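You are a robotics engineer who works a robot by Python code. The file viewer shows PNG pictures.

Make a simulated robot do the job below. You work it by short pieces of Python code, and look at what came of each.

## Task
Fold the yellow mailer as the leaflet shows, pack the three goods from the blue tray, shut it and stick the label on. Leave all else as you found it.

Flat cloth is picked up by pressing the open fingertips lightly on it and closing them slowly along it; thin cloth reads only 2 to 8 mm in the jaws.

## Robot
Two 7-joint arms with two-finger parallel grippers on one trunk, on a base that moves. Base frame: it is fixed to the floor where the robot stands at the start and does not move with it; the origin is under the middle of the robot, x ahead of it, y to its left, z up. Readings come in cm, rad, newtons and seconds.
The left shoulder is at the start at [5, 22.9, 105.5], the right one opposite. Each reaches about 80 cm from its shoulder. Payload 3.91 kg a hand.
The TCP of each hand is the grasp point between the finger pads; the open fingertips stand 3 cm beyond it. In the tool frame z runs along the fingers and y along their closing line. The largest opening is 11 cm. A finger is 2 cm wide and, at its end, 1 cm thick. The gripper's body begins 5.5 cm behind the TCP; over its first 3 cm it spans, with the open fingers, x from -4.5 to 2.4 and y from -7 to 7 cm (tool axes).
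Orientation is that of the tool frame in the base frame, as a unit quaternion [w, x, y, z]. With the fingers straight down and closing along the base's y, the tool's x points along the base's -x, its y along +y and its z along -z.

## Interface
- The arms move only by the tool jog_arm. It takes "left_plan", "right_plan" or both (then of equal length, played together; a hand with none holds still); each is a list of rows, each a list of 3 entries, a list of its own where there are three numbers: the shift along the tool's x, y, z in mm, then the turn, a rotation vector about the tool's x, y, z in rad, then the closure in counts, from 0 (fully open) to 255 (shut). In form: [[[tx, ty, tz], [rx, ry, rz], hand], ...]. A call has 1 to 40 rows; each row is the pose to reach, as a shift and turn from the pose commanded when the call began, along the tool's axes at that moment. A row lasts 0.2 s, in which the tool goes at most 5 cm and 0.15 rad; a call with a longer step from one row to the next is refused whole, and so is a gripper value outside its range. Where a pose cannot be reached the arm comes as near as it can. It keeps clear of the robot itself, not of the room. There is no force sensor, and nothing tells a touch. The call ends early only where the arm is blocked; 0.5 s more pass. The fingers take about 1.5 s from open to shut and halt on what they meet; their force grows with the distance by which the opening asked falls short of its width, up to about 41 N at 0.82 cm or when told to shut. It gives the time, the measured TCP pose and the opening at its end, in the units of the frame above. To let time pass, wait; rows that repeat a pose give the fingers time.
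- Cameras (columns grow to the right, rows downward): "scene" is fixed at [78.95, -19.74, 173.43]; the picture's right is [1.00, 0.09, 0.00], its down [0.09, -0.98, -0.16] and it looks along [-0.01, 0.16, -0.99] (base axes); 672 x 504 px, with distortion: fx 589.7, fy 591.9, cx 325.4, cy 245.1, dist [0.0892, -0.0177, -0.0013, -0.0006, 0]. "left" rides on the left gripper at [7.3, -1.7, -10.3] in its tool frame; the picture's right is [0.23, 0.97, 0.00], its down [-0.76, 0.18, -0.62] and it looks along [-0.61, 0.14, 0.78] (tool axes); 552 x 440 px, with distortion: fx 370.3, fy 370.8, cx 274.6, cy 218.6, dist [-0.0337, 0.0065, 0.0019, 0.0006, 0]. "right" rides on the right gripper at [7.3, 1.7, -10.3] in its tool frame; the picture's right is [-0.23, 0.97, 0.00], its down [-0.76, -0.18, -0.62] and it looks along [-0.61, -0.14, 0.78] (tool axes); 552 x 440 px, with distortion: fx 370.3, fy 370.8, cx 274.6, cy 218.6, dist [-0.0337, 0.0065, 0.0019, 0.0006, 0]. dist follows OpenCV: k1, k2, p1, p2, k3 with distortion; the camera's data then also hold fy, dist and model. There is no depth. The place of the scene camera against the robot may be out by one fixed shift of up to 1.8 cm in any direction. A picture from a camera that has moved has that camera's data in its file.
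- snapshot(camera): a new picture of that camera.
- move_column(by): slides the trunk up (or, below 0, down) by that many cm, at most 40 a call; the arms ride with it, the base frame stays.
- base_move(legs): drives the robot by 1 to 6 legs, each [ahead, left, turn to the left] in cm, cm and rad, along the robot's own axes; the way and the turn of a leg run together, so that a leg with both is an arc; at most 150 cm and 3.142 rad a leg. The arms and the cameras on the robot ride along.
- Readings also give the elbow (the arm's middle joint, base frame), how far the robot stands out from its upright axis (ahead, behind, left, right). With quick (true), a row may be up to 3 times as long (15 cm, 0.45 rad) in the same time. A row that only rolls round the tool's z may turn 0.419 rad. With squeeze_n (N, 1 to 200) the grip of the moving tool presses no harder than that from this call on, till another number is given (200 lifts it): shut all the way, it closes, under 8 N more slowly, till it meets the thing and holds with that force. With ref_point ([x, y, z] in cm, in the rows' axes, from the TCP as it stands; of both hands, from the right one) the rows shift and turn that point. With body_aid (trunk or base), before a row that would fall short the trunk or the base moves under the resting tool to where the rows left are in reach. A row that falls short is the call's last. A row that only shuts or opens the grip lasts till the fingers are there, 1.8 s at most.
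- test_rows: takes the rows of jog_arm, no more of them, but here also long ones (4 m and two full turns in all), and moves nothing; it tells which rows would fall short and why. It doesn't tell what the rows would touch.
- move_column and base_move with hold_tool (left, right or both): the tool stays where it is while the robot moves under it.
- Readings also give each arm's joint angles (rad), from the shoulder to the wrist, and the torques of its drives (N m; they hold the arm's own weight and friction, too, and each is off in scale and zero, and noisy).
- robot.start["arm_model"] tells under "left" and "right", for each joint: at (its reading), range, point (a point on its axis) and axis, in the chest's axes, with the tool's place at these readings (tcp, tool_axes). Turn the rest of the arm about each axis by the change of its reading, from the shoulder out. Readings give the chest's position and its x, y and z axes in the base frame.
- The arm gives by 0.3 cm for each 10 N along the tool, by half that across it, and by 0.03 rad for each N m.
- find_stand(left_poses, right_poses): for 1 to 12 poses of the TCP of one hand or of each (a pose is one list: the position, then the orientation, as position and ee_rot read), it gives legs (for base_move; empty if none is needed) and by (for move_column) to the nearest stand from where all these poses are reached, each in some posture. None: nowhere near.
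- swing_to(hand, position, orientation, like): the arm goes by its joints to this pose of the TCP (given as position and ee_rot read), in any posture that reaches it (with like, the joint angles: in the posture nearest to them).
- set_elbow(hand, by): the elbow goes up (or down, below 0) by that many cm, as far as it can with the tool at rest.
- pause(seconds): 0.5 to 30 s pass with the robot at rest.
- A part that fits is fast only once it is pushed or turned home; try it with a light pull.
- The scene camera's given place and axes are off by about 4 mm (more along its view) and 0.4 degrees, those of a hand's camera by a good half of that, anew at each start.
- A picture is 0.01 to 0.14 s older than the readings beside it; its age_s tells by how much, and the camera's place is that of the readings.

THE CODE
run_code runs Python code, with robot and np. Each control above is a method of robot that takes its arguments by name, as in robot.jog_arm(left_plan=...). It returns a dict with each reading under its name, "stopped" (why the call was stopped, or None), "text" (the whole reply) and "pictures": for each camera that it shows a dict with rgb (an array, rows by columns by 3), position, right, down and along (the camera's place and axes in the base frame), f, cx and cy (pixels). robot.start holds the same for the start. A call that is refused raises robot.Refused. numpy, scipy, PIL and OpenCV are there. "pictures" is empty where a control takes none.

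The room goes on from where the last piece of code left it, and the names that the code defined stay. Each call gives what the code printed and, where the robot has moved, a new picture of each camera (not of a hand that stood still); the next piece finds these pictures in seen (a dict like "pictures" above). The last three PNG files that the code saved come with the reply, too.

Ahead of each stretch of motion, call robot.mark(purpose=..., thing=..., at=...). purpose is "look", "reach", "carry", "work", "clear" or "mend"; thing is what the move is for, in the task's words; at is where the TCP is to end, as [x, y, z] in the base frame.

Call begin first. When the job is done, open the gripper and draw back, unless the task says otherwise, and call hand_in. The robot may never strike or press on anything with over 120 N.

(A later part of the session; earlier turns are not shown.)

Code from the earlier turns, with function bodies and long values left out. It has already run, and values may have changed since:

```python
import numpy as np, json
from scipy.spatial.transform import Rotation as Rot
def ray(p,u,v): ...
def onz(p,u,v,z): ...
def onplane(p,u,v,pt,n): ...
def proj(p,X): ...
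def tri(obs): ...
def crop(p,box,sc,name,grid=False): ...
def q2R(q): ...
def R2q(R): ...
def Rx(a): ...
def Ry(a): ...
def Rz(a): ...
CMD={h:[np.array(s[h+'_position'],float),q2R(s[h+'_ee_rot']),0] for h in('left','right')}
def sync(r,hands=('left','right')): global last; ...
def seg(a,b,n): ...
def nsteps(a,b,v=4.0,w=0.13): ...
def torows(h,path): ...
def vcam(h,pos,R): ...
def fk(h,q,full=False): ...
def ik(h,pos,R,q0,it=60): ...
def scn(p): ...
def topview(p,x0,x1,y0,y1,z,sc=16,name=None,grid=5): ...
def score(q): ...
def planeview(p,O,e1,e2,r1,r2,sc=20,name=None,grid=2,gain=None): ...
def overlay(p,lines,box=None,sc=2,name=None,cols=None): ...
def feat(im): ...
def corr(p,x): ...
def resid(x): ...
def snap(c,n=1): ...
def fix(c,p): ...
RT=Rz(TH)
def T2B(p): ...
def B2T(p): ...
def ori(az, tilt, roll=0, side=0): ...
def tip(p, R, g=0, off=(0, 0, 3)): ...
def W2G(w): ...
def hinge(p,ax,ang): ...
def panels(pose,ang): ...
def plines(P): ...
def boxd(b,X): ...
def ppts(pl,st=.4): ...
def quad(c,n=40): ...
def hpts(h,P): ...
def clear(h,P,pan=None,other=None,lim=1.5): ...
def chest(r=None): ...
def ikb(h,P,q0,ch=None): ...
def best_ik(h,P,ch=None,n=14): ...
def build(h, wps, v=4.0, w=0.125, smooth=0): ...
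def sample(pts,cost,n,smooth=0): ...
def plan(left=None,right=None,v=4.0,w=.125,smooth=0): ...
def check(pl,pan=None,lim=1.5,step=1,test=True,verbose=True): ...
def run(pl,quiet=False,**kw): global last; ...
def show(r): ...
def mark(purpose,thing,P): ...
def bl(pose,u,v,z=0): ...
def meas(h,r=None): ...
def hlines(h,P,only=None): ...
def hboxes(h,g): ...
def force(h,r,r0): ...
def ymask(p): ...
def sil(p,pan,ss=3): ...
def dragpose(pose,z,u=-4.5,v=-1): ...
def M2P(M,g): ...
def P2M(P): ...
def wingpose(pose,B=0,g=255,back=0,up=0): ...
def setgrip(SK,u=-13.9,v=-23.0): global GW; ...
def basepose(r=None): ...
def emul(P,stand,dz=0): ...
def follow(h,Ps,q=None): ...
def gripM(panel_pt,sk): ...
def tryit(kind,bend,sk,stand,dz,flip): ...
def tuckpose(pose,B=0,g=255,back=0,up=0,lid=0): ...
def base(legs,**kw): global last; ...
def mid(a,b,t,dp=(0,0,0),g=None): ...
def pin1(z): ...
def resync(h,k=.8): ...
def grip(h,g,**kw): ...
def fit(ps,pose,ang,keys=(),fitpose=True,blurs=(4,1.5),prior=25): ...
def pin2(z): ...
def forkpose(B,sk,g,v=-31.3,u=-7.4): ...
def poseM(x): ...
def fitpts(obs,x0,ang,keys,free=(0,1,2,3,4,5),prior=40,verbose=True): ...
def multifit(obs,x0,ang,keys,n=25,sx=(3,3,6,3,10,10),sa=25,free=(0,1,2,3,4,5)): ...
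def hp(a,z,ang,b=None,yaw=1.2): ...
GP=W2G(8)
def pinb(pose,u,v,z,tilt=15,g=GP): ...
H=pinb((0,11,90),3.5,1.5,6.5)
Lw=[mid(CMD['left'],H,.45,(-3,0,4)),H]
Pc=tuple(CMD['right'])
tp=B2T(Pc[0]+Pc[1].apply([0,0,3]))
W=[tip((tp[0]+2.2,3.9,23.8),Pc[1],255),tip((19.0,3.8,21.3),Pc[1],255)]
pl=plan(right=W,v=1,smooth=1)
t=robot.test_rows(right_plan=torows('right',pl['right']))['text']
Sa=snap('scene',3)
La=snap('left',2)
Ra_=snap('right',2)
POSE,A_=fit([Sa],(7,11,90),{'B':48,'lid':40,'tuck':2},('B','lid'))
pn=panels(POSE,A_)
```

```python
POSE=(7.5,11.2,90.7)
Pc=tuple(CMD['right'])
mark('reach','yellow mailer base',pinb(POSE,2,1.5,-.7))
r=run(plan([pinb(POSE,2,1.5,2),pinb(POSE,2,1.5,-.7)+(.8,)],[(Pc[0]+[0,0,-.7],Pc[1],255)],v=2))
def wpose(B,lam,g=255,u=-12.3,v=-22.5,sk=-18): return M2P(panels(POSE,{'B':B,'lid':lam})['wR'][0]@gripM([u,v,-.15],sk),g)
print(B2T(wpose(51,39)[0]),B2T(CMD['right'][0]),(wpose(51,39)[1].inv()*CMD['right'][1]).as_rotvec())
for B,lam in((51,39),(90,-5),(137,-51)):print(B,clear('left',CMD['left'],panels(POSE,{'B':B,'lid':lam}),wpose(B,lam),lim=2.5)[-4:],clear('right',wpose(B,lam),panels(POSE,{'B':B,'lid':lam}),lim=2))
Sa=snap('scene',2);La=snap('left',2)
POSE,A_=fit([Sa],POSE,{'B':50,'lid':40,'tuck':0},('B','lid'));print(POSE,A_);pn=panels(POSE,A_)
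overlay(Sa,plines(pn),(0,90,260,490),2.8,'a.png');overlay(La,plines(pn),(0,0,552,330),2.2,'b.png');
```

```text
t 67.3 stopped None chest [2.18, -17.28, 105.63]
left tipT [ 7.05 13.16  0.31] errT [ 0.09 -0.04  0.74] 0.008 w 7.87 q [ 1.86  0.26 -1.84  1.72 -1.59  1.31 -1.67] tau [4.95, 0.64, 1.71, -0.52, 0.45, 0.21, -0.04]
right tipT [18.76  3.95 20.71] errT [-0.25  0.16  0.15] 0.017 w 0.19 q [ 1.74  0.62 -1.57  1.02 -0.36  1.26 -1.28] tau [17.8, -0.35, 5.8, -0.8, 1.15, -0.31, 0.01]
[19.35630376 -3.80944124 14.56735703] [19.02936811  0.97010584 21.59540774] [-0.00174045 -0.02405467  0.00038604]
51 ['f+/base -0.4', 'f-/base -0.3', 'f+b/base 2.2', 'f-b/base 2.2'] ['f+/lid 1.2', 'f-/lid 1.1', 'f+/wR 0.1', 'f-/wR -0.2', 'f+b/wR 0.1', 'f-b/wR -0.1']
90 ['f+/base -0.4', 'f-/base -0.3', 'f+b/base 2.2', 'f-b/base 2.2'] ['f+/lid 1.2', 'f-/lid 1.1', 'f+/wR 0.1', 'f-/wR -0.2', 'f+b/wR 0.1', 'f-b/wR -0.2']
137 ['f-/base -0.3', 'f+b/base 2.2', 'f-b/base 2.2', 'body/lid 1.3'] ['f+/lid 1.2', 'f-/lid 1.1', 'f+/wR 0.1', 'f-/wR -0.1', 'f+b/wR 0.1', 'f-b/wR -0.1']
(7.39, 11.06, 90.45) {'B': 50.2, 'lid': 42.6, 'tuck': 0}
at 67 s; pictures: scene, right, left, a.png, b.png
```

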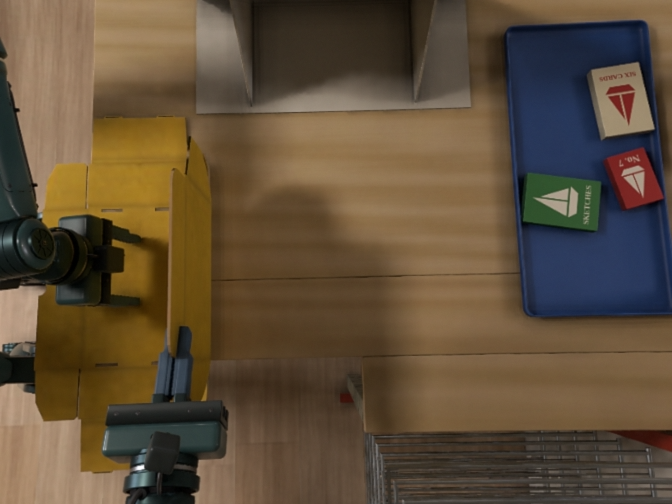

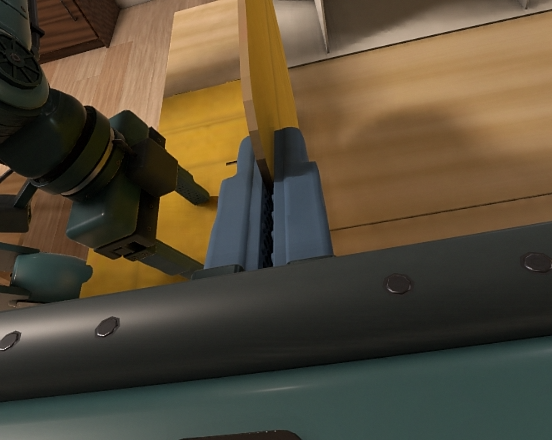

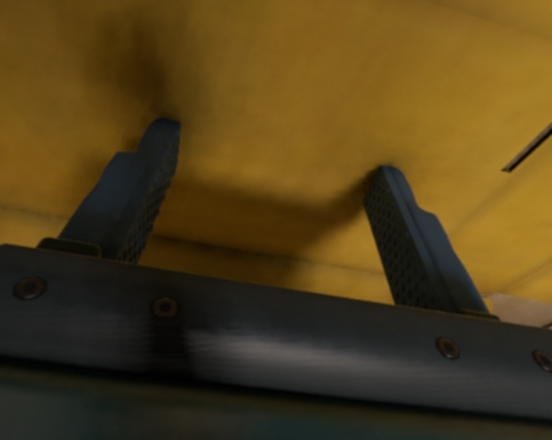

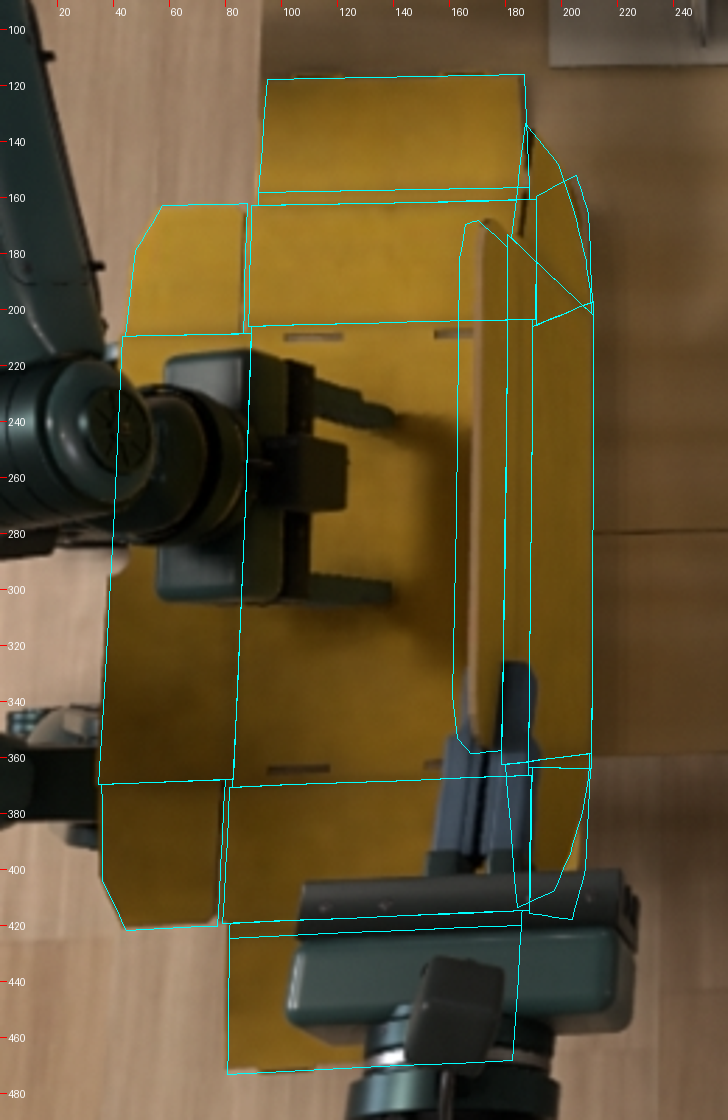

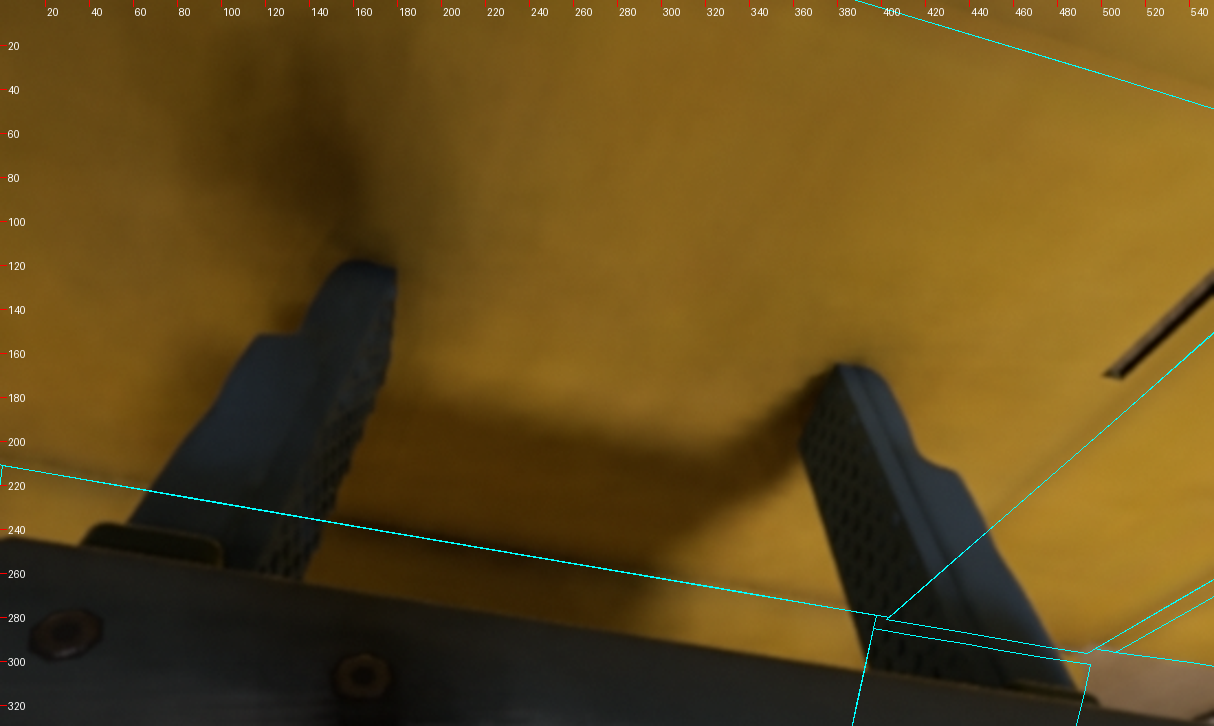

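```python
def hinge(p,ax,ang):
    p=np.array(p,float)+[0,0,-.15]
    M=np.eye(4);R=Rot.from_rotvec(np.array(ax,float)*np.radians(ang)).as_matrix();M[:3,:3]=R;M[:3,3]=p-R@p;return M
POSE=(7.4,11.1,90.5)
go=W2G(1.9)
Pc=tuple(CMD['right']);Pw=wpose(51,39,go)
mark('mend','yellow mailer lid',Pw)
run({'right':[(Pc[0],Pc[1],go)]},quiet=True)
run(plan(right=[mid((Pc[0],Pc[1],go),Pw,.45,(0,.2,-.6)),Pw],v=2),quiet=True)
r=grip('right',255,squeeze_n=30);show(r);r0=r
ZF=[(54,36),(60,29),(68,20),(77,10),(86,0),(95,-9),(104,-18),(112,-26)]
if .05<r['right_width']<.5:
    arc=[wpose(*x) for x in ZF];mark('work','yellow mailer back wall',wpose(136,-50));r=run({'right':arc});print(force('right',r,r0))
    Sa=snap('scene',2);PO2,A_=fit([Sa],POSE,{'B':112,'lid':-26,'tuck':0},('B','lid'));print(PO2,A_)
    overlay(Sa,plines(panels(POSE,{'B':112,'lid':-26})),(0,90,260,490),2.8,'a.png')
```

```text
t 71.3 stopped None chest [2.23, -17.34, 105.62]
left tipT [ 7.06 13.16  0.31] errT [ 0.1  -0.04  0.74] 0.006 w 7.87 q [ 1.86  0.26 -1.84  1.72 -1.59  1.31 -1.67] tau [5.55, 0.07, 1.88, -0.9, 0.45, 0.04, -0.01]
right tipT [18.76 -1.16 13.77] errT [-0.29 -0.06  0.28] 0.009 w 0.2 q [ 1.58  0.71 -1.56  1.01 -0.34  1.3  -1.46] tau [15.59, -1.06, 5.09, 1.0, 0.77, 0.2, 0.1]
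t 73.4 stopped None chest [2.23, -17.33, 105.62]
left tipT [ 7.06 13.16  0.31] errT [ 0.1  -0.04  0.74] 0.006 w 7.87 q [ 1.86  0.26 -1.84  1.72 -1.59  1.31 -1.67] tau [5.22, 0.13, 1.49, -0.85, 0.5, 0.07, 0.02]
right tipT [13.01 -1.32 14.89] errT [-0.07 -0.17  0.43] 0.02 w 0.22 q [ 1.61  0.9  -1.56  1.35 -0.35  1.18 -1.33] tau [12.25, -2.23, 4.22, 1.3, 0.69, 1.11, 0.47]
[-0.9  1.9 -4.5]
(7.33, 10.96, 90.37) {'B': 112.0, 'lid': -26.0, 'tuck': 0}
at 73 s; pictures: scene, right, a.png
```

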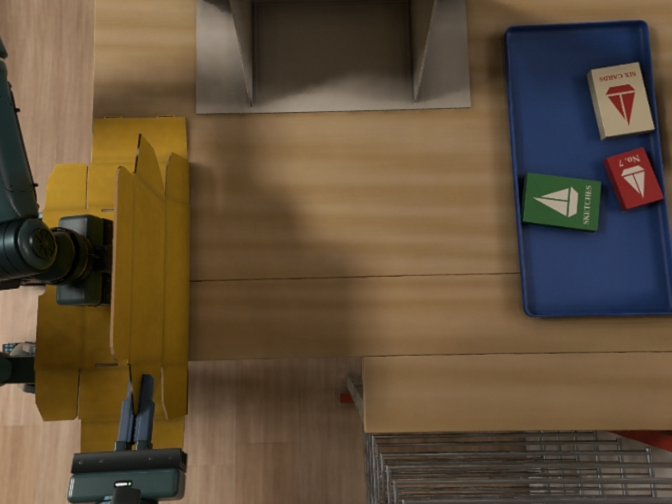

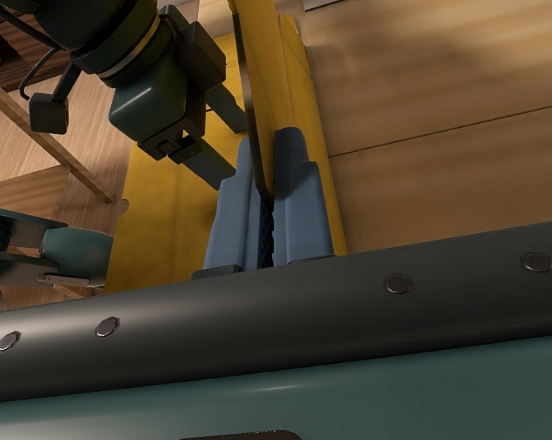

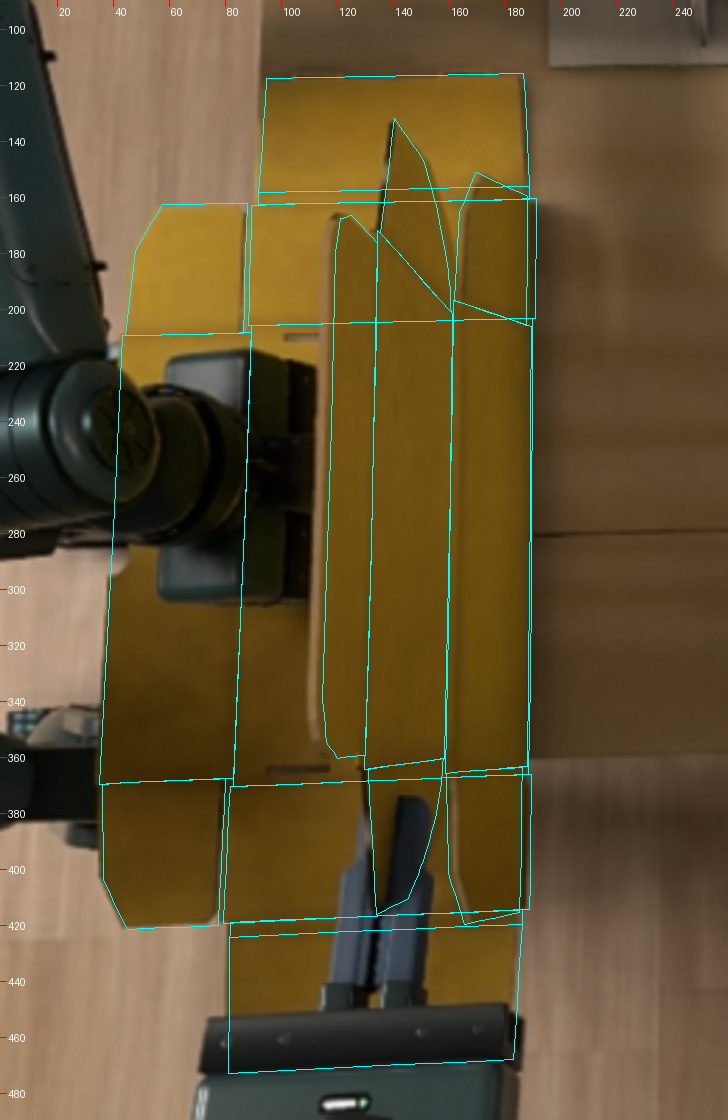

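```python
arc=[wpose(*x) for x in[(119,-33),(126,-40),(132,-46),(137,-52),(140,-55)]]
r=run({'right':arc});print(force('right',r,r0))
Sa=snap('scene',2);Ra_=snap('right',2)
overlay(Sa,plines(panels(POSE,{'B':137,'lid':-51,'tuck':5})),(0,90,260,490),2.8,'a.png');overlay(Ra_,plines(panels(POSE,{'B':137,'lid':-51,'tuck':5})),(0,0,552,330),2.2,'b.png');
```

```text
t 74.7 stopped None chest [2.2, -17.25, 105.5]
left tipT [ 7.06 13.15  0.31] errT [ 0.1  -0.04  0.74] 0.008 w 7.87 q [ 1.86  0.26 -1.84  1.72 -1.59  1.31 -1.67] tau [5.05, 0.07, 1.51, -0.62, 0.43, 0.1, 0.12]
right tipT [10.62 -1.22 13.29] errT [-0.04 -0.04  0.72] 0.02 w 0.22 q [ 1.61  0.98 -1.6   1.48 -0.33  1.12 -1.34] tau [9.49, -2.34, 2.93, 1.18, 0.16, 1.0, 0.43]
[ 0.1  2.6 -9.2]
at 75 s; pictures: scene, right, a.png, b.png
```

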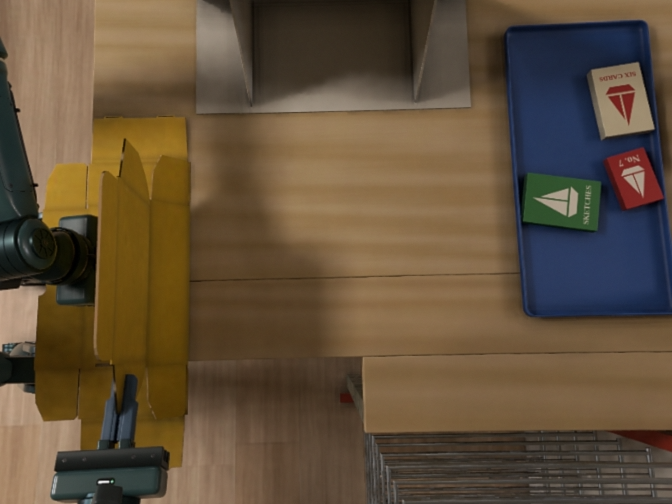

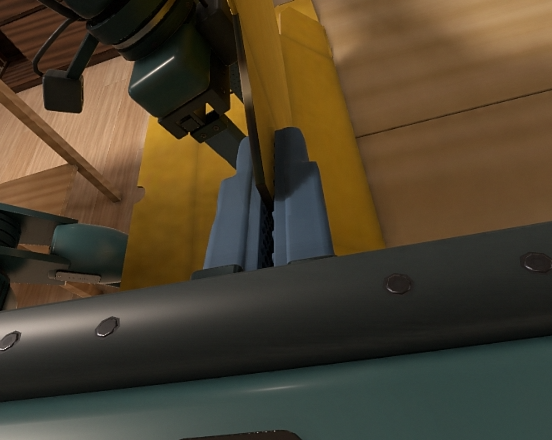

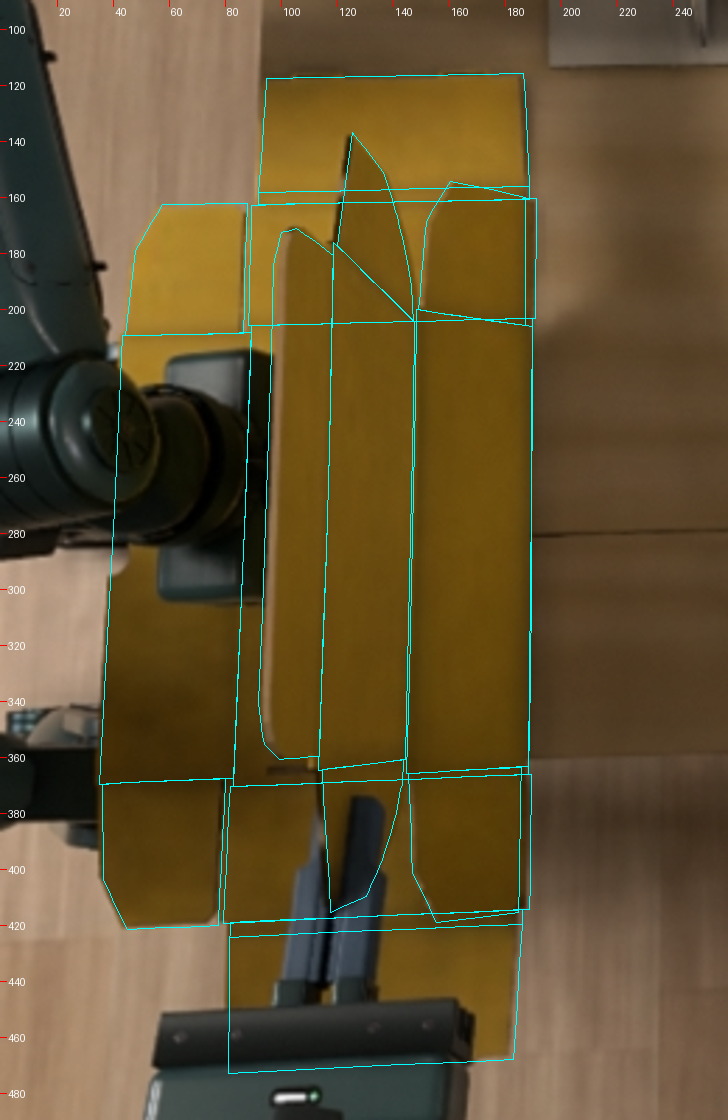

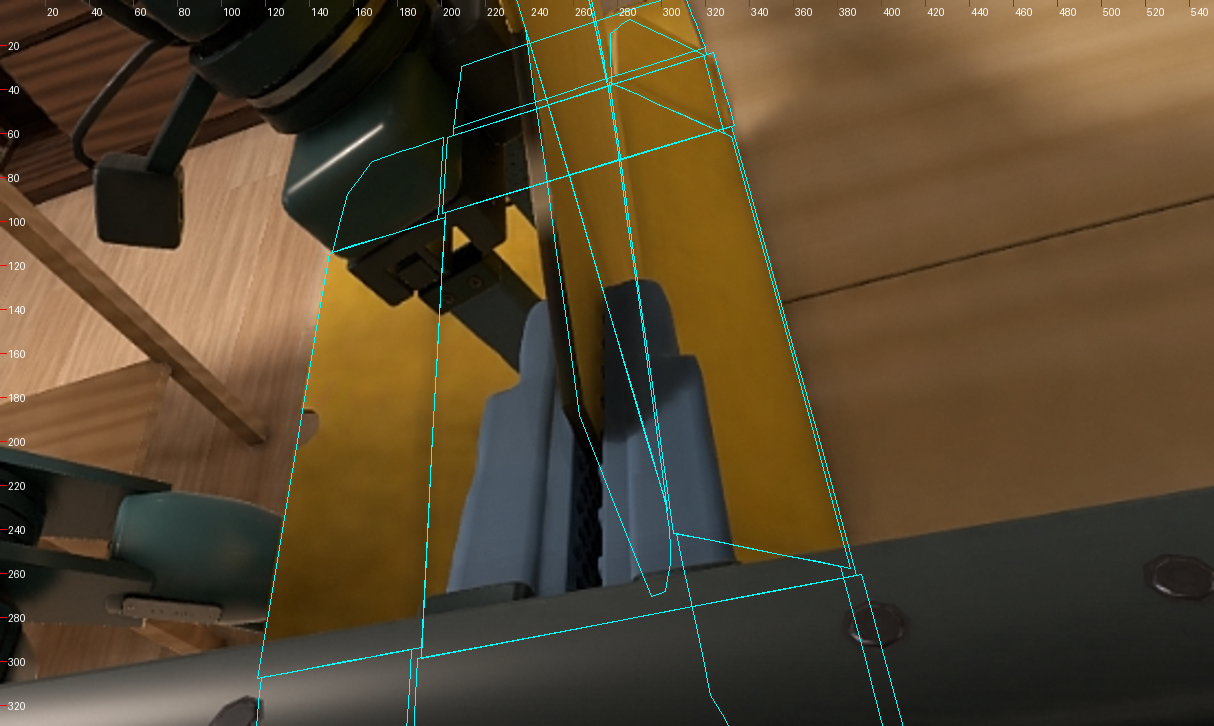

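```python
arc=[wpose(*x) for x in[(130,-45),(118,-33),(106,-22),(96,-13),(92,-10)]]
arc+=[(arc[-1][0],arc[-1][1],0)]
mark('clear','yellow mailer back wall',arc[-1]);r=run({'right':arc})
Sa=snap('scene',2);Ra_=snap('right',2);La=snap('left',2)
PO2,A_=fit([Sa,Ra_],POSE,{'B':88,'lid':-5,'tuck':4},('B','lid','tuck'),fitpose=False);print(PO2,A_);pn=panels(POSE,A_)
overlay(Sa,plines(pn),(0,90,260,490),2.8,'a.png');overlay(Ra_,plines(pn),(0,0,552,330),2.2,'b.png');
```

```text
t 77.1 stopped None chest [2.22, -17.27, 105.49]
left tipT [ 7.06 13.16  0.31] errT [ 0.1  -0.04  0.74] 0.006 w 7.88 q [ 1.86  0.26 -1.84  1.72 -1.58  1.31 -1.67] tau [5.75, 0.14, 1.51, -0.59, 0.5, -0.05, 0.02]
right tipT [15.7  -1.26 14.84] errT [-0.16 -0.13 -0.02] 0.003 w 10.98 q [ 1.62  0.79 -1.58  1.15 -0.31  1.3  -1.29] tau [15.97, -2.13, 5.99, 0.19, 0.9, -0.16, 0.06]
(7.4, 11.1, 90.5) {'B': 74.2, 'lid': 1.1, 'tuck': 4.0}
at 77 s; pictures: scene, right, a.png, b.png
```

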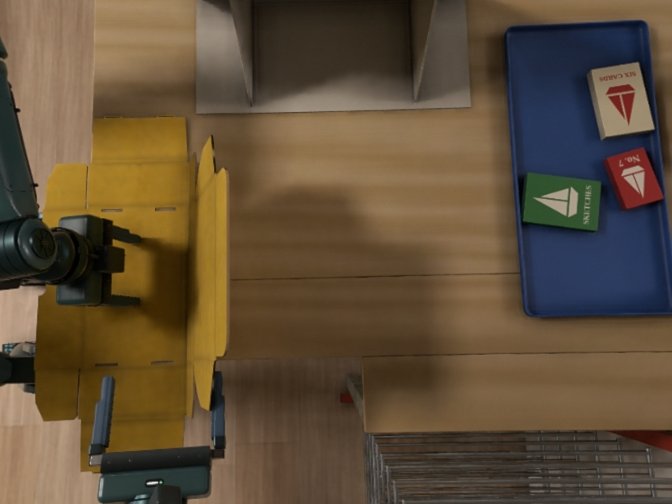

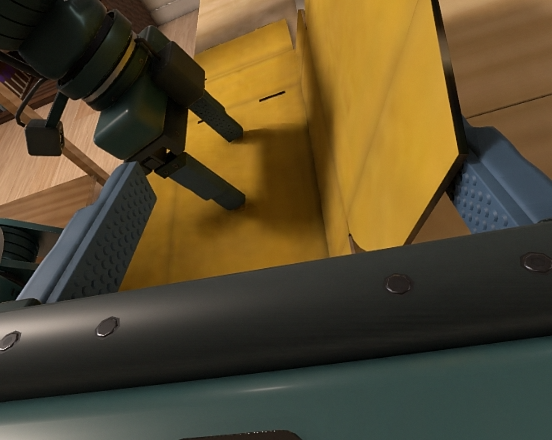

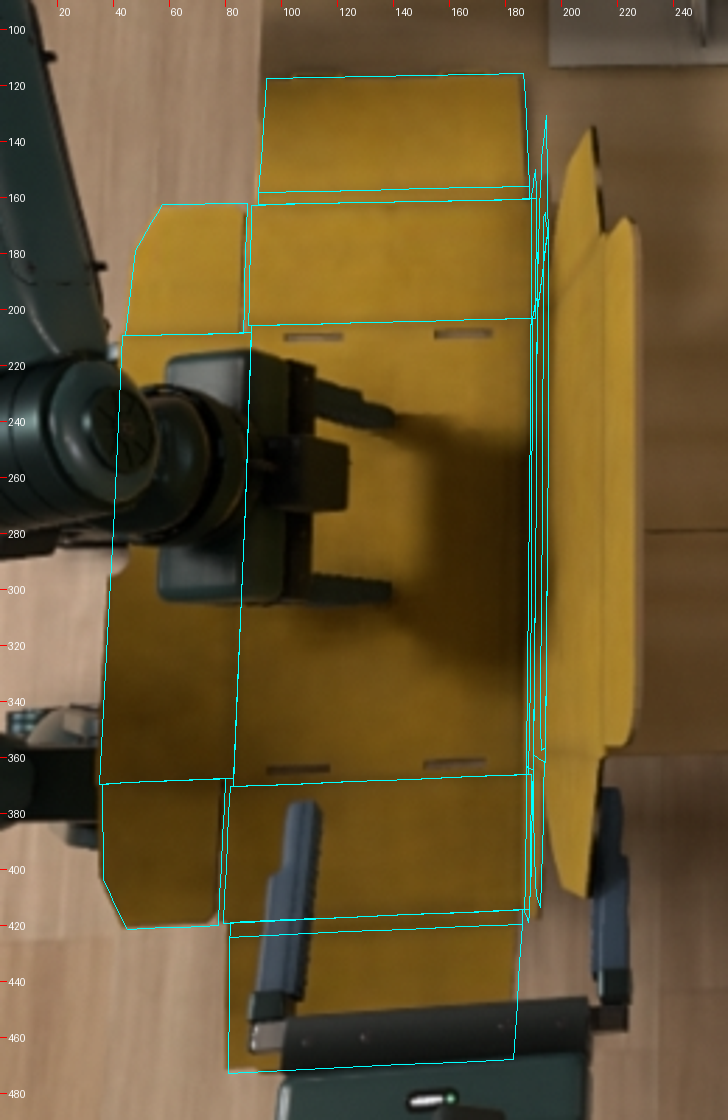

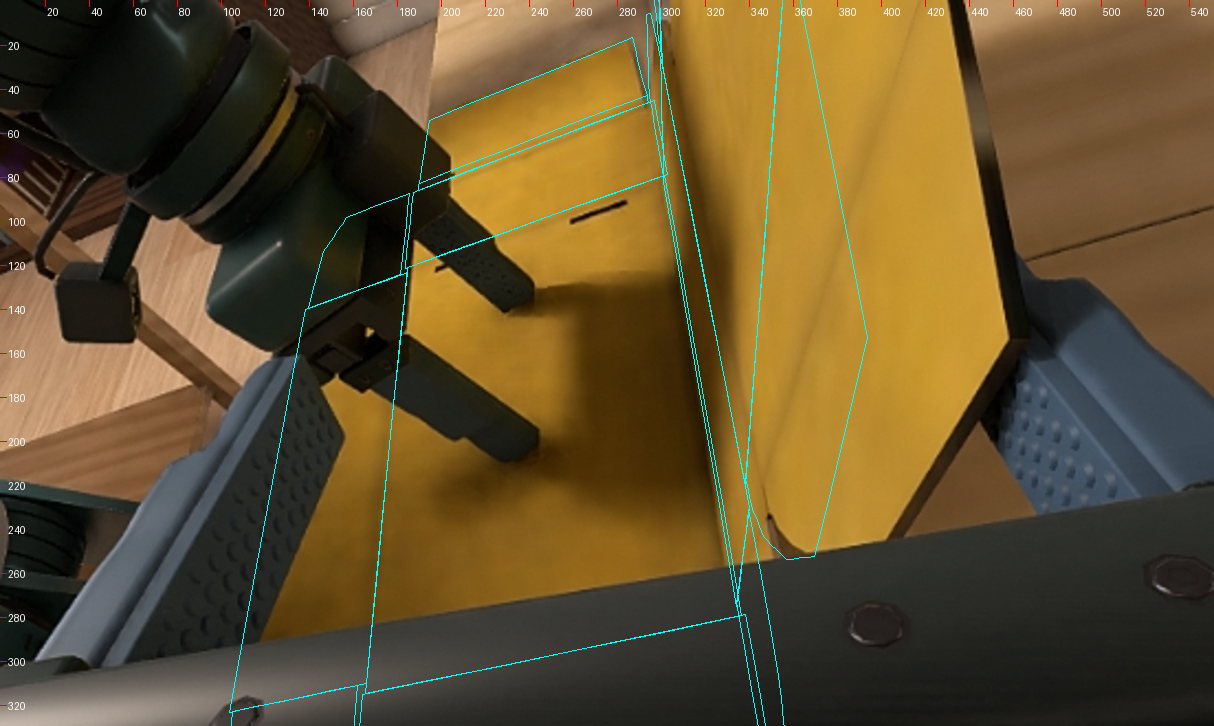

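```python
Pc=tuple(CMD['right']);P=(Pc[0]+RT.apply([0,-7.5,0]),Pc[1],0)
mark('clear','yellow mailer back wall',P);r=run(plan(right=[(Pc[0]+RT.apply([1,-3,0]),Pc[1],0),P],v=2))
Sa=snap('scene',2);Ra_=snap('right',2);La=snap('left',2)
crop(Sa,(140,100,330,480),3,'a.png',True);crop(Ra_,(200,0,552,300),3,'b.png',True)
```

```text
t 78.4 stopped None chest [2.2, -17.28, 105.56]
left tipT [ 7.06 13.16  0.31] errT [ 0.1  -0.04  0.74] 0.006 w 7.88 q [ 1.86  0.26 -1.84  1.72 -1.59  1.31 -1.67] tau [5.36, -0.45, 1.53, -0.7, 0.5, 0.08, -0.01]
right tipT [15.71 -8.69 14.93] errT [-0.15 -0.06  0.07] 0.004 w 10.98 q [ 1.63  0.84 -1.6   0.99 -0.29  1.5  -1.36] tau [15.4, -2.59, 5.32, 0.16, 0.89, -0.07, 0.06]
at 78 s; pictures: scene, right, a.png, b.png
```

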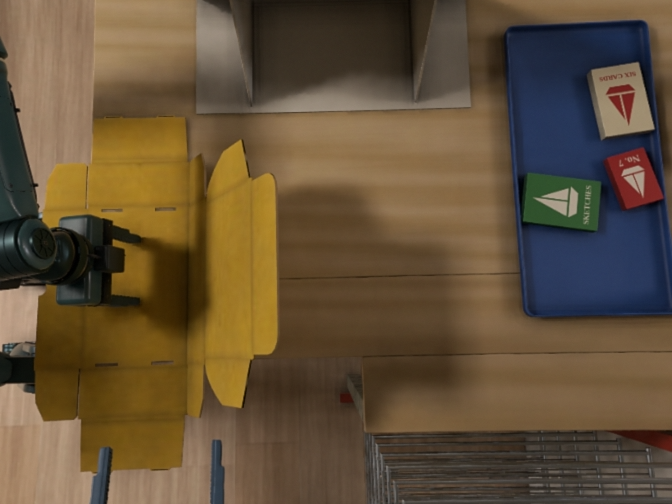

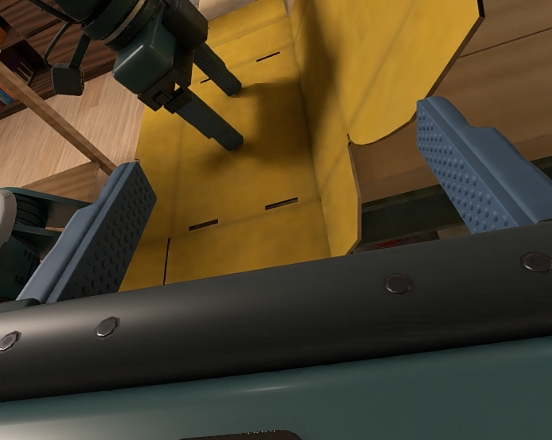

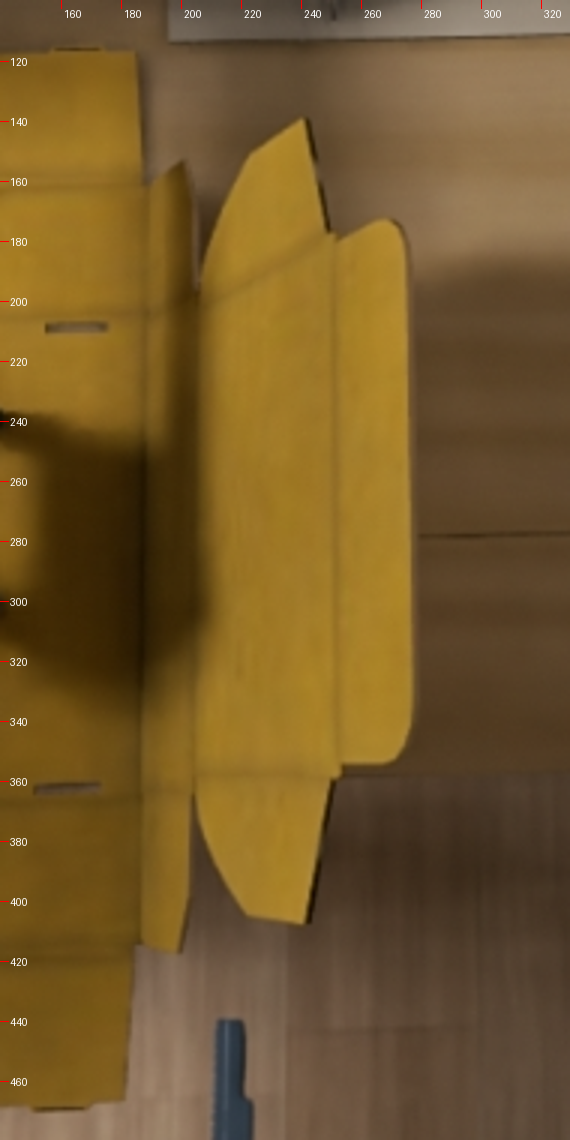

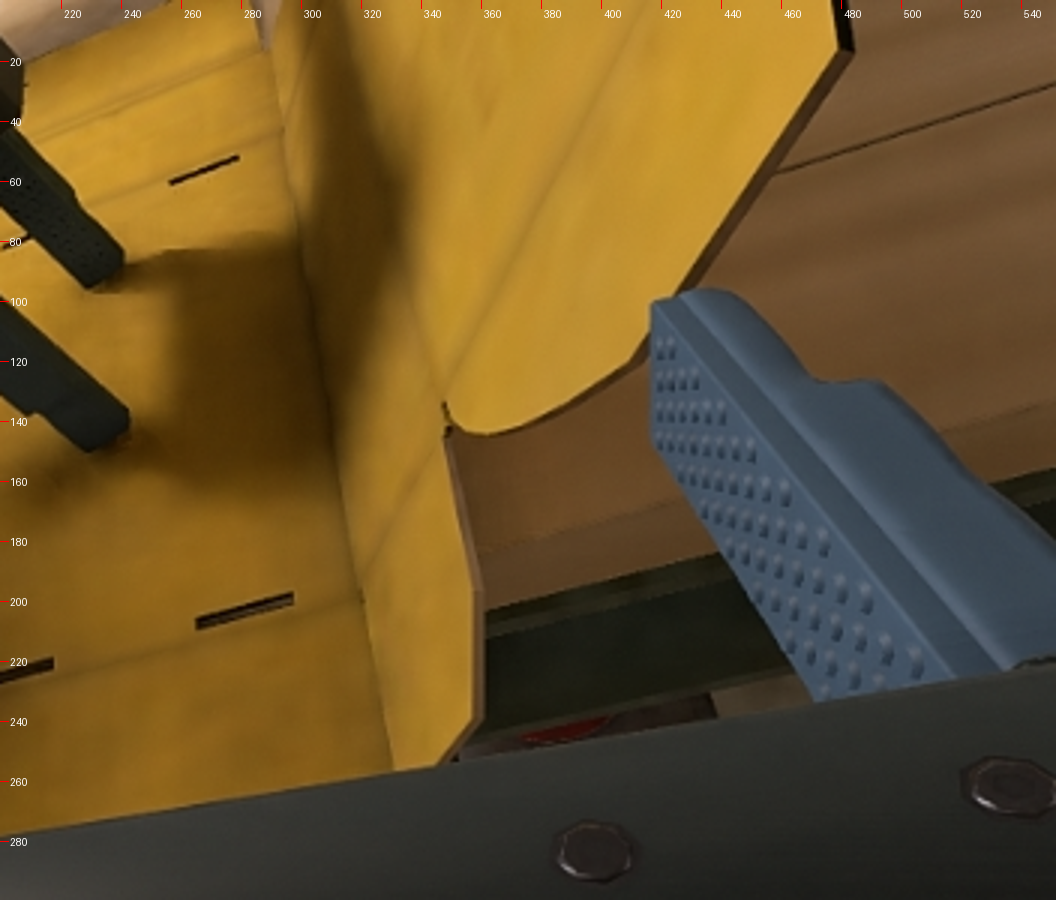

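```python
obs=[(Sa,'eBL',(18.65,-12.2),(196.5,153)),(Sa,'eBR',(-18.65,-12.2),(195.5,416.5)),(Sa,'wL',(16.55,-26),(236.5,139)),(Sa,'wL',(16.55,-20.5),(219,151)),(Sa,'wR',(-16.55,-26),(237,407)),(Sa,'wR',(-16.55,-20.5),(218,404)),(Sa,'tuck',(8.2,-34.55),(271,187)),(Sa,'tuck',(-8.2,-34.55),(273,340)),(Sa,'lid',(-10.85,-28.5),(249,358.5)),(Sa,'base',(11.3,-5.5),(171.3,208.5)),(Sa,'base',(11.3,-2.4),(150.5,209)),(Sa,'base',(-11.3,-5.5),(168.5,361.7)),(Sa,'base',(-11.3,-2.4),(146.5,362.5)),
(Ra_,'wR',(-16.55,-26),(478,16)),(Ra_,'wR',(-16.55,-20.5),(410,119)),(Ra_,'eBR',(-18.65,-12.2),(356.5,238)),(Ra_,'eBR',(-16.2,-13.5),(356.5,197)),(Ra_,'B',(-11.3,-13.95),(348,143)),(Ra_,'base',(-11.3,-5.5),(297,198.5)),(Ra_,'base',(-11.3,-2.4),(264.5,207.5)),(Ra_,'base',(11.3,-5.5),(279,52)),(Ra_,'base',(11.3,-2.4),(256,60.5))]
X6,A_=fitpts(obs,POSE,{'B':60,'lid':-10},('B','lid','tuck'),free=(0,1,2))
```

```text
[ 7.01 11.01 90.89  0.    0.    0.  ] {'B': 54.5, 'lid': 3.8, 'tuck': -1.7} 
res [2.6 3.6 2.8 2.7 4.3 5.2 2.1 6.4 0.4 2.6 2.5 4.4 4.5 1.8 1.6 1.4 0.6 3.2
 1.9 2.1 3.3 3.6]
at 78 s; pictures: none, as the robot has not moved
```

```python
pn=panels(POSE,{'B':57,'lid':-3,'tuck':0})
overlay(Sa,hlines('right',meas('right'),['f+','f-'])+plines(pn),(70,340,290,504),5,'a.png')
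overlay(Sa,hlines('left',meas('left'),['f+','f-'])+plines(pn),(70,110,290,320),5,'b.png')
overlay(Ra_,hlines('left',meas('left'),['f+','f-'])+plines(pn),(100,0,520,300),3,'c.png');
```

```text
at 78 s; pictures: a.png, b.png, c.png
```

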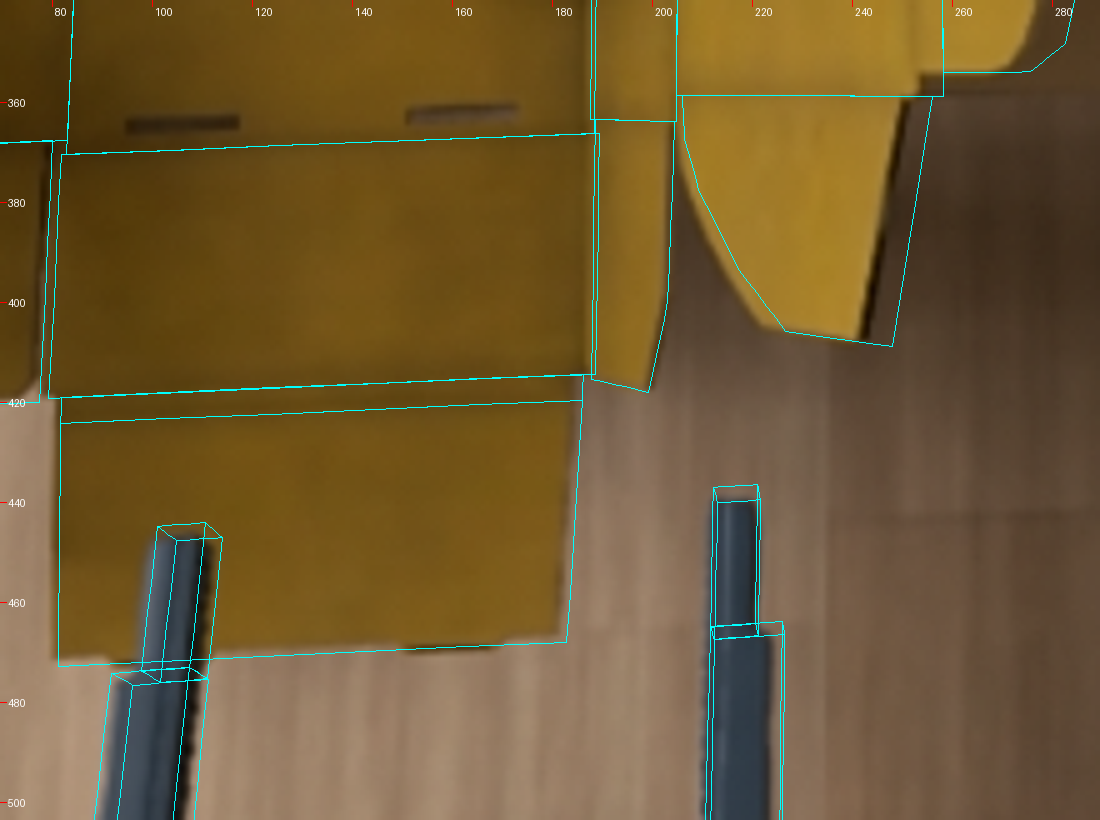

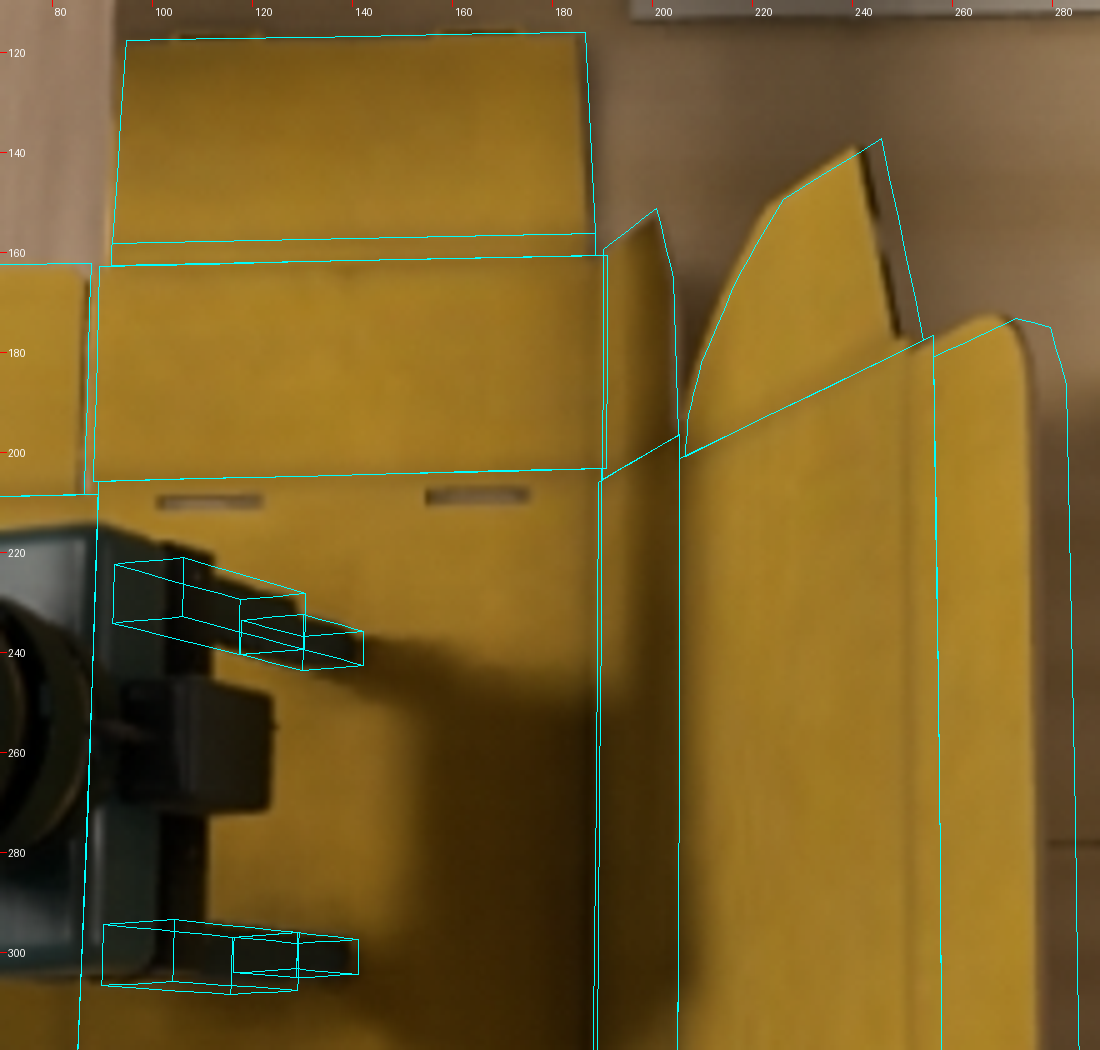

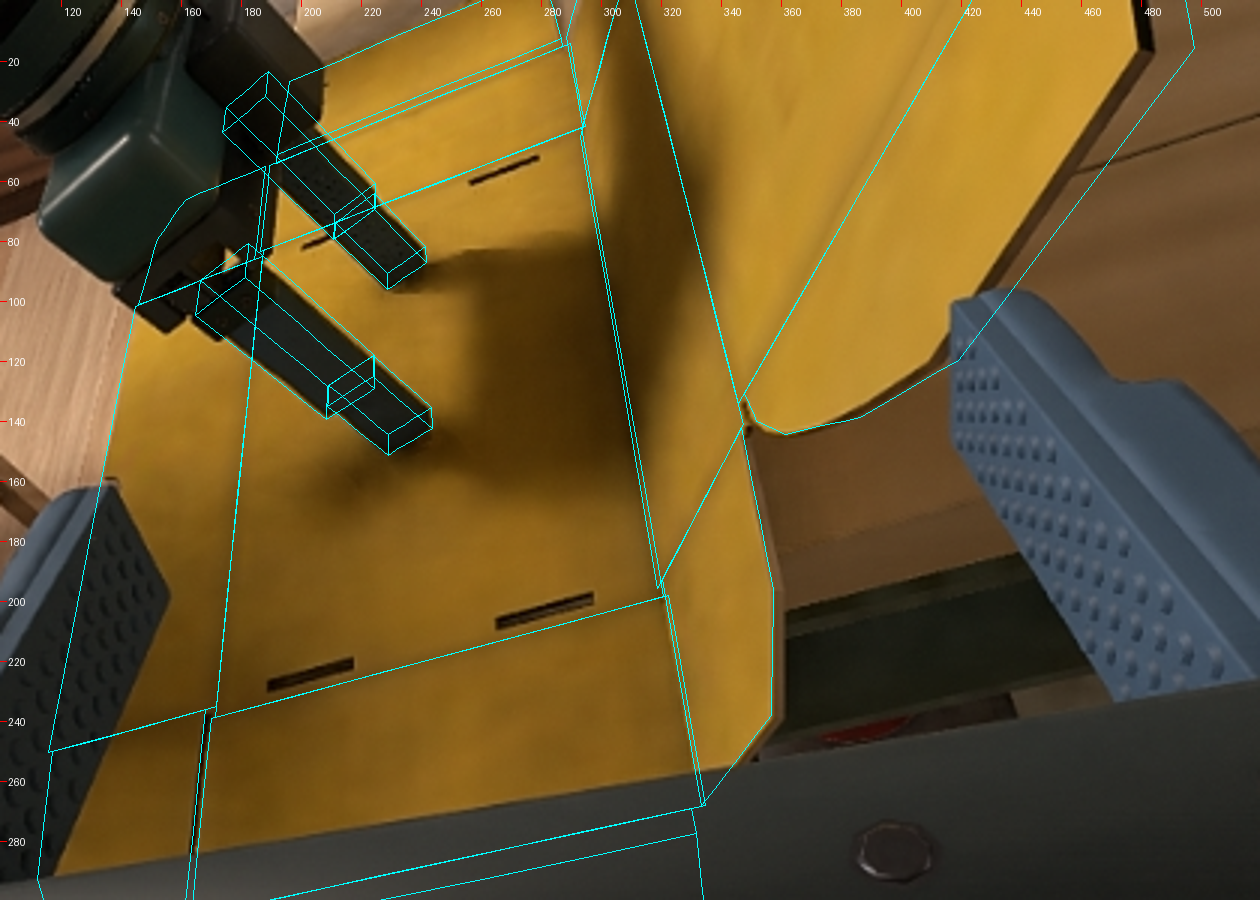

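```python
POSE=(7.3,11.05,90.5);ANG={'B':56,'lid':0,'tuck':0}
def contact(h,R,g,pan,k,uv,side=-1,off=(0,0,3),keys=('f+','f-','f+b','f-b'),extra=0,also=()):
    M=pan[k][0];n=M[:3,2]*side;p0=(M@[uv[0],uv[1],0,1])[:3]
    X=np.vstack([((ppts(pan[j][1],.25)+[0,0,-.3 if side<0 else 0,0])@pan[j][0].T)[:,:3] for j in (k,)+tuple(also)]);Bx=hboxes(h,g);Rm=R.as_matrix()
    def d(s_):
        pos=p0+n*s_-R.apply(off);Y=(X-pos)@Rm;return min(boxd(Bx[b],Y).min() for b in keys)
    s_=9.
    for i in range(80):
        dd=d(s_)
        if dd<.06 or s_<-2:break
        s_-=max(dd*.8,.04)
    return (p0+n*(s_-.04-extra)-R.apply(off),R,g)
RF=ori(55,42,180)
Fs=[0,8,18,30,42,54,66,78,90,102,114,126,138,148,156,161]
arc=[contact('right',RF,255,panels(POSE,{**ANG,'F':F}),'F',(-7.5,7.4+np.interp(F,[0,50,160],[5.6,5.0,4.8]))) for F in Fs]
PIN=pinb(POSE,4,-1.2,-.85,tilt=12)
for F,P in zip(Fs,arc):print(F,B2T(P[0]+P[1].apply([0,0,3])).round(1),[c for c in clear('right',P,panels(POSE,{**ANG,'F':F}),PIN,lim=1.5) if '/F' not in c],[c for c in clear('left',PIN,panels(POSE,{**ANG,'F':F}),lim=1.5) if 'base' not in c and 'table' not in c])
st=(arc[0][0]+RT.apply([-1.5,-1,-.5]),RF,255)
Rw=[mid(CMD['right'],st,.75,(-5,-3,8),g=220),st]
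pl=plan(right=Rw,smooth=2);pl['right']+=arc;check(pl,None,lim=1)
```

```text
0 [-5.6  3.4 -6.2] ['f+b/eFR 0.2', 'body/eFR -1.2'] []
8 [-6.2  3.4 -4.2] ['f+b/eFR 0.6', 'body/eFR -0.2'] []
18 [-6.4  3.4 -2.2] ['f+b/eFR 1.0', 'body/eFR 0.8'] []
30 [-6.2  3.4 -0.4] ['f+b/eFR 1.3'] []
42 [-5.6  3.4  1.3] ['f+b/eFR 1.4'] []
54 [-4.4  3.4  2.8] ['f+b/eFR 1.3'] []
66 [-3.5  3.5  3.8] [] []
78 [-2.4  3.5  4.4] [] []
90 [-1.4  3.5  4.8] [] []
102 [-0.1  3.5  4.9] [] []
114 [1.1 3.5 4.7] [] []
126 [2.2 3.5 4.2] [] []
138 [3.1 3.5 3.6] [] []
148 [3.6 3.5 3.1] [] []
156 [4.  3.5 2.5] [] []
161 [4.3 3.5 2.1] ['f+/base 1.4', 'f-/base 1.4'] []
right 7 ik err 0.051 [ 1.78  1.4  -1.95  2.48 -1.66  0.64  0.04]
right 8 ik err 0.064 [ 1.63  1.28 -1.96  2.48 -2.02  0.61  0.34]
right 9 ik err 0.052 [ 1.42  1.17 -1.89  2.48 -2.38  0.69  0.63]
right 10 ik err 0.016 [ 1.42  1.12 -1.84  2.48 -2.37  0.74  0.67]
right 11 ik err 0.052 [ 1.44  1.13 -1.77  2.48 -2.23  0.77  0.59]
right 12 ik err 0.074 [ 1.45  1.14 -1.7   2.48 -2.11  0.81  0.53]
right 13 ik err 0.08 [ 1.49  1.14 -1.64  2.48 -2.    0.85  0.5 ]
right 14 ik err 0.067 [ 1.53  1.14 -1.6   2.48 -1.92  0.88  0.49]
right 15 ik err 0.034 [ 1.57  1.14 -1.57  2.48 -1.88  0.91  0.49]
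right rows 26 min joint margin 0.03 end q [ 1.55  1.02 -1.58  2.21 -1.8   0.85  0.31]
right hand would fall short: row 8, 9, 10, 11, 12, 13, 14, 15, 16 (row 8: joint 4 at its end (1 is at the shoulder); short by 2.5 cm and 0.035 rad; another posture of the arm reaches the last pose; with body_aid the robot looks for a place from which the rows are in reach)
at 78 s; pictures: scene
```

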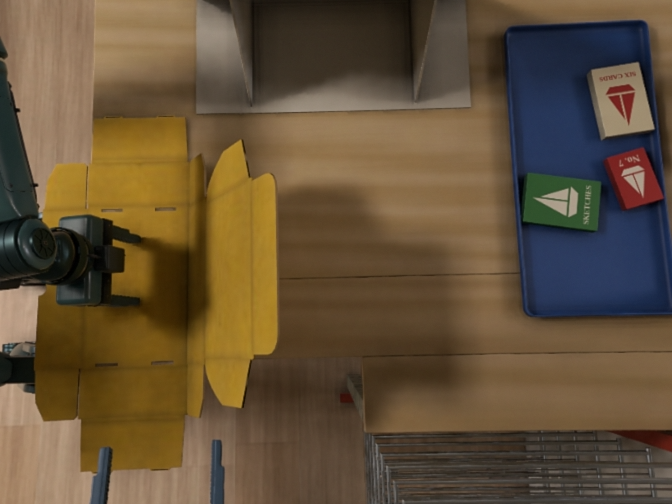

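```python
def up_(P,dz): return (P[0]-[0,0,dz],P[1],P[2])
for az,tl_,u in[(55,42,-7),(62,45,-7),(50,45,-6)]:
    RF=ori(az,tl_,180)
    arc=[contact('right',RF,255,panels(POSE,{**ANG,'F':F}),'F',(u,7.4+np.interp(F,[0,18,42,66,160],[6.9,6.6,5.8,5.1,4.8]))) for F in Fs]
    print(az,tl_,[(F,B2T(P[0]+P[1].apply([0,0,3]))[[0,2]].round(1).tolist(),[c for c in clear('right',P,panels(POSE,{**ANG,'F':F}),PIN,lim=1.5) if not c.startswith('f')]) for F,P in zip(Fs[:6],arc)])
    st=(arc[0][0]+RT.apply([-1,-.5,-.8]),RF,255)
    Ps=[up_(P,10) for P in [mid(CMD['right'],st,.75,(-5,-3,8),g=220),st]+arc]
    print(robot.test_rows(right_plan=torows('right',Ps))['text'],[o[0] for o in follow('right',Ps)][1::5])
```

```text
55 42 [(0, [-6.9, -3.8], ['body/eFR 0.8']), (8, [-7.2, -2.3], []), (18, [-7.0, -0.1], []), (30, [-6.4, 1.2], []), (42, [-5.6, 2.3], []), (54, [-4.6, 3.3], [])]
every row is in reach [array([ 1.15,  1.08, -1.94,  2.4 , -2.83,  0.68,  0.85]), array([ 1.41,  1.09, -1.9 ,  2.48, -2.48,  0.74,  0.75]), array([ 1.56,  1.03, -1.88,  2.33, -2.18,  0.68,  0.58]), array([ 1.54,  0.96, -1.91,  2.15, -2.13,  0.59,  0.49])]
62 45 [(0, [-6.9, -4.1], ['body/eFR -0.2']), (8, [-7.2, -2.5], ['body/eFR 0.4']), (18, [-7.0, -0.2], ['body/eFR 1.4']), (30, [-6.5, 1.1], []), (42, [-5.7, 2.2], []), (54, [-4.7, 3.2], [])]
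every row is in reach [array([ 1.11,  1.13, -1.9 ,  2.35, -2.72,  0.51,  0.62]), array([ 1.39,  1.14, -1.9 ,  2.43, -2.36,  0.58,  0.5 ]), array([ 1.56,  1.07, -1.9 ,  2.28, -2.02,  0.55,  0.3 ]), array([ 1.54,  0.98, -1.93,  2.11, -1.91,  0.47,  0.17])]
50 45 [(0, [-6.9, -3.2], ['body/eFR 1.5']), (8, [-7.0, -1.3], []), (18, [-6.9, 0.1], []), (30, [-6.4, 1.3], []), (42, [-5.6, 2.4], []), (54, [-4.5, 3.3], [])]
right hand would fall short: row 1, 2 (row 1: joint 4 at its end (1 is at the shoulder); short by 0.5 cm and 0.017 rad; another posture of the arm reaches the last pose; with body_aid the robot looks for a place from which the rows are in reach) [array([ 0.51,  1.06, -1.3 ,  2.44, -2.83,  0.83,  0.65]), array([ 0.7 ,  1.03, -1.2 ,  2.48, -2.54,  0.96,  0.58]), array([ 0.84,  0.98, -1.14,  2.37, -2.32,  0.98,  0.48]), array([ 0.85,  0.92, -1.17,  2.2 , -2.28,  0.91,  0.38])]
at 78 s; pictures: scene
```

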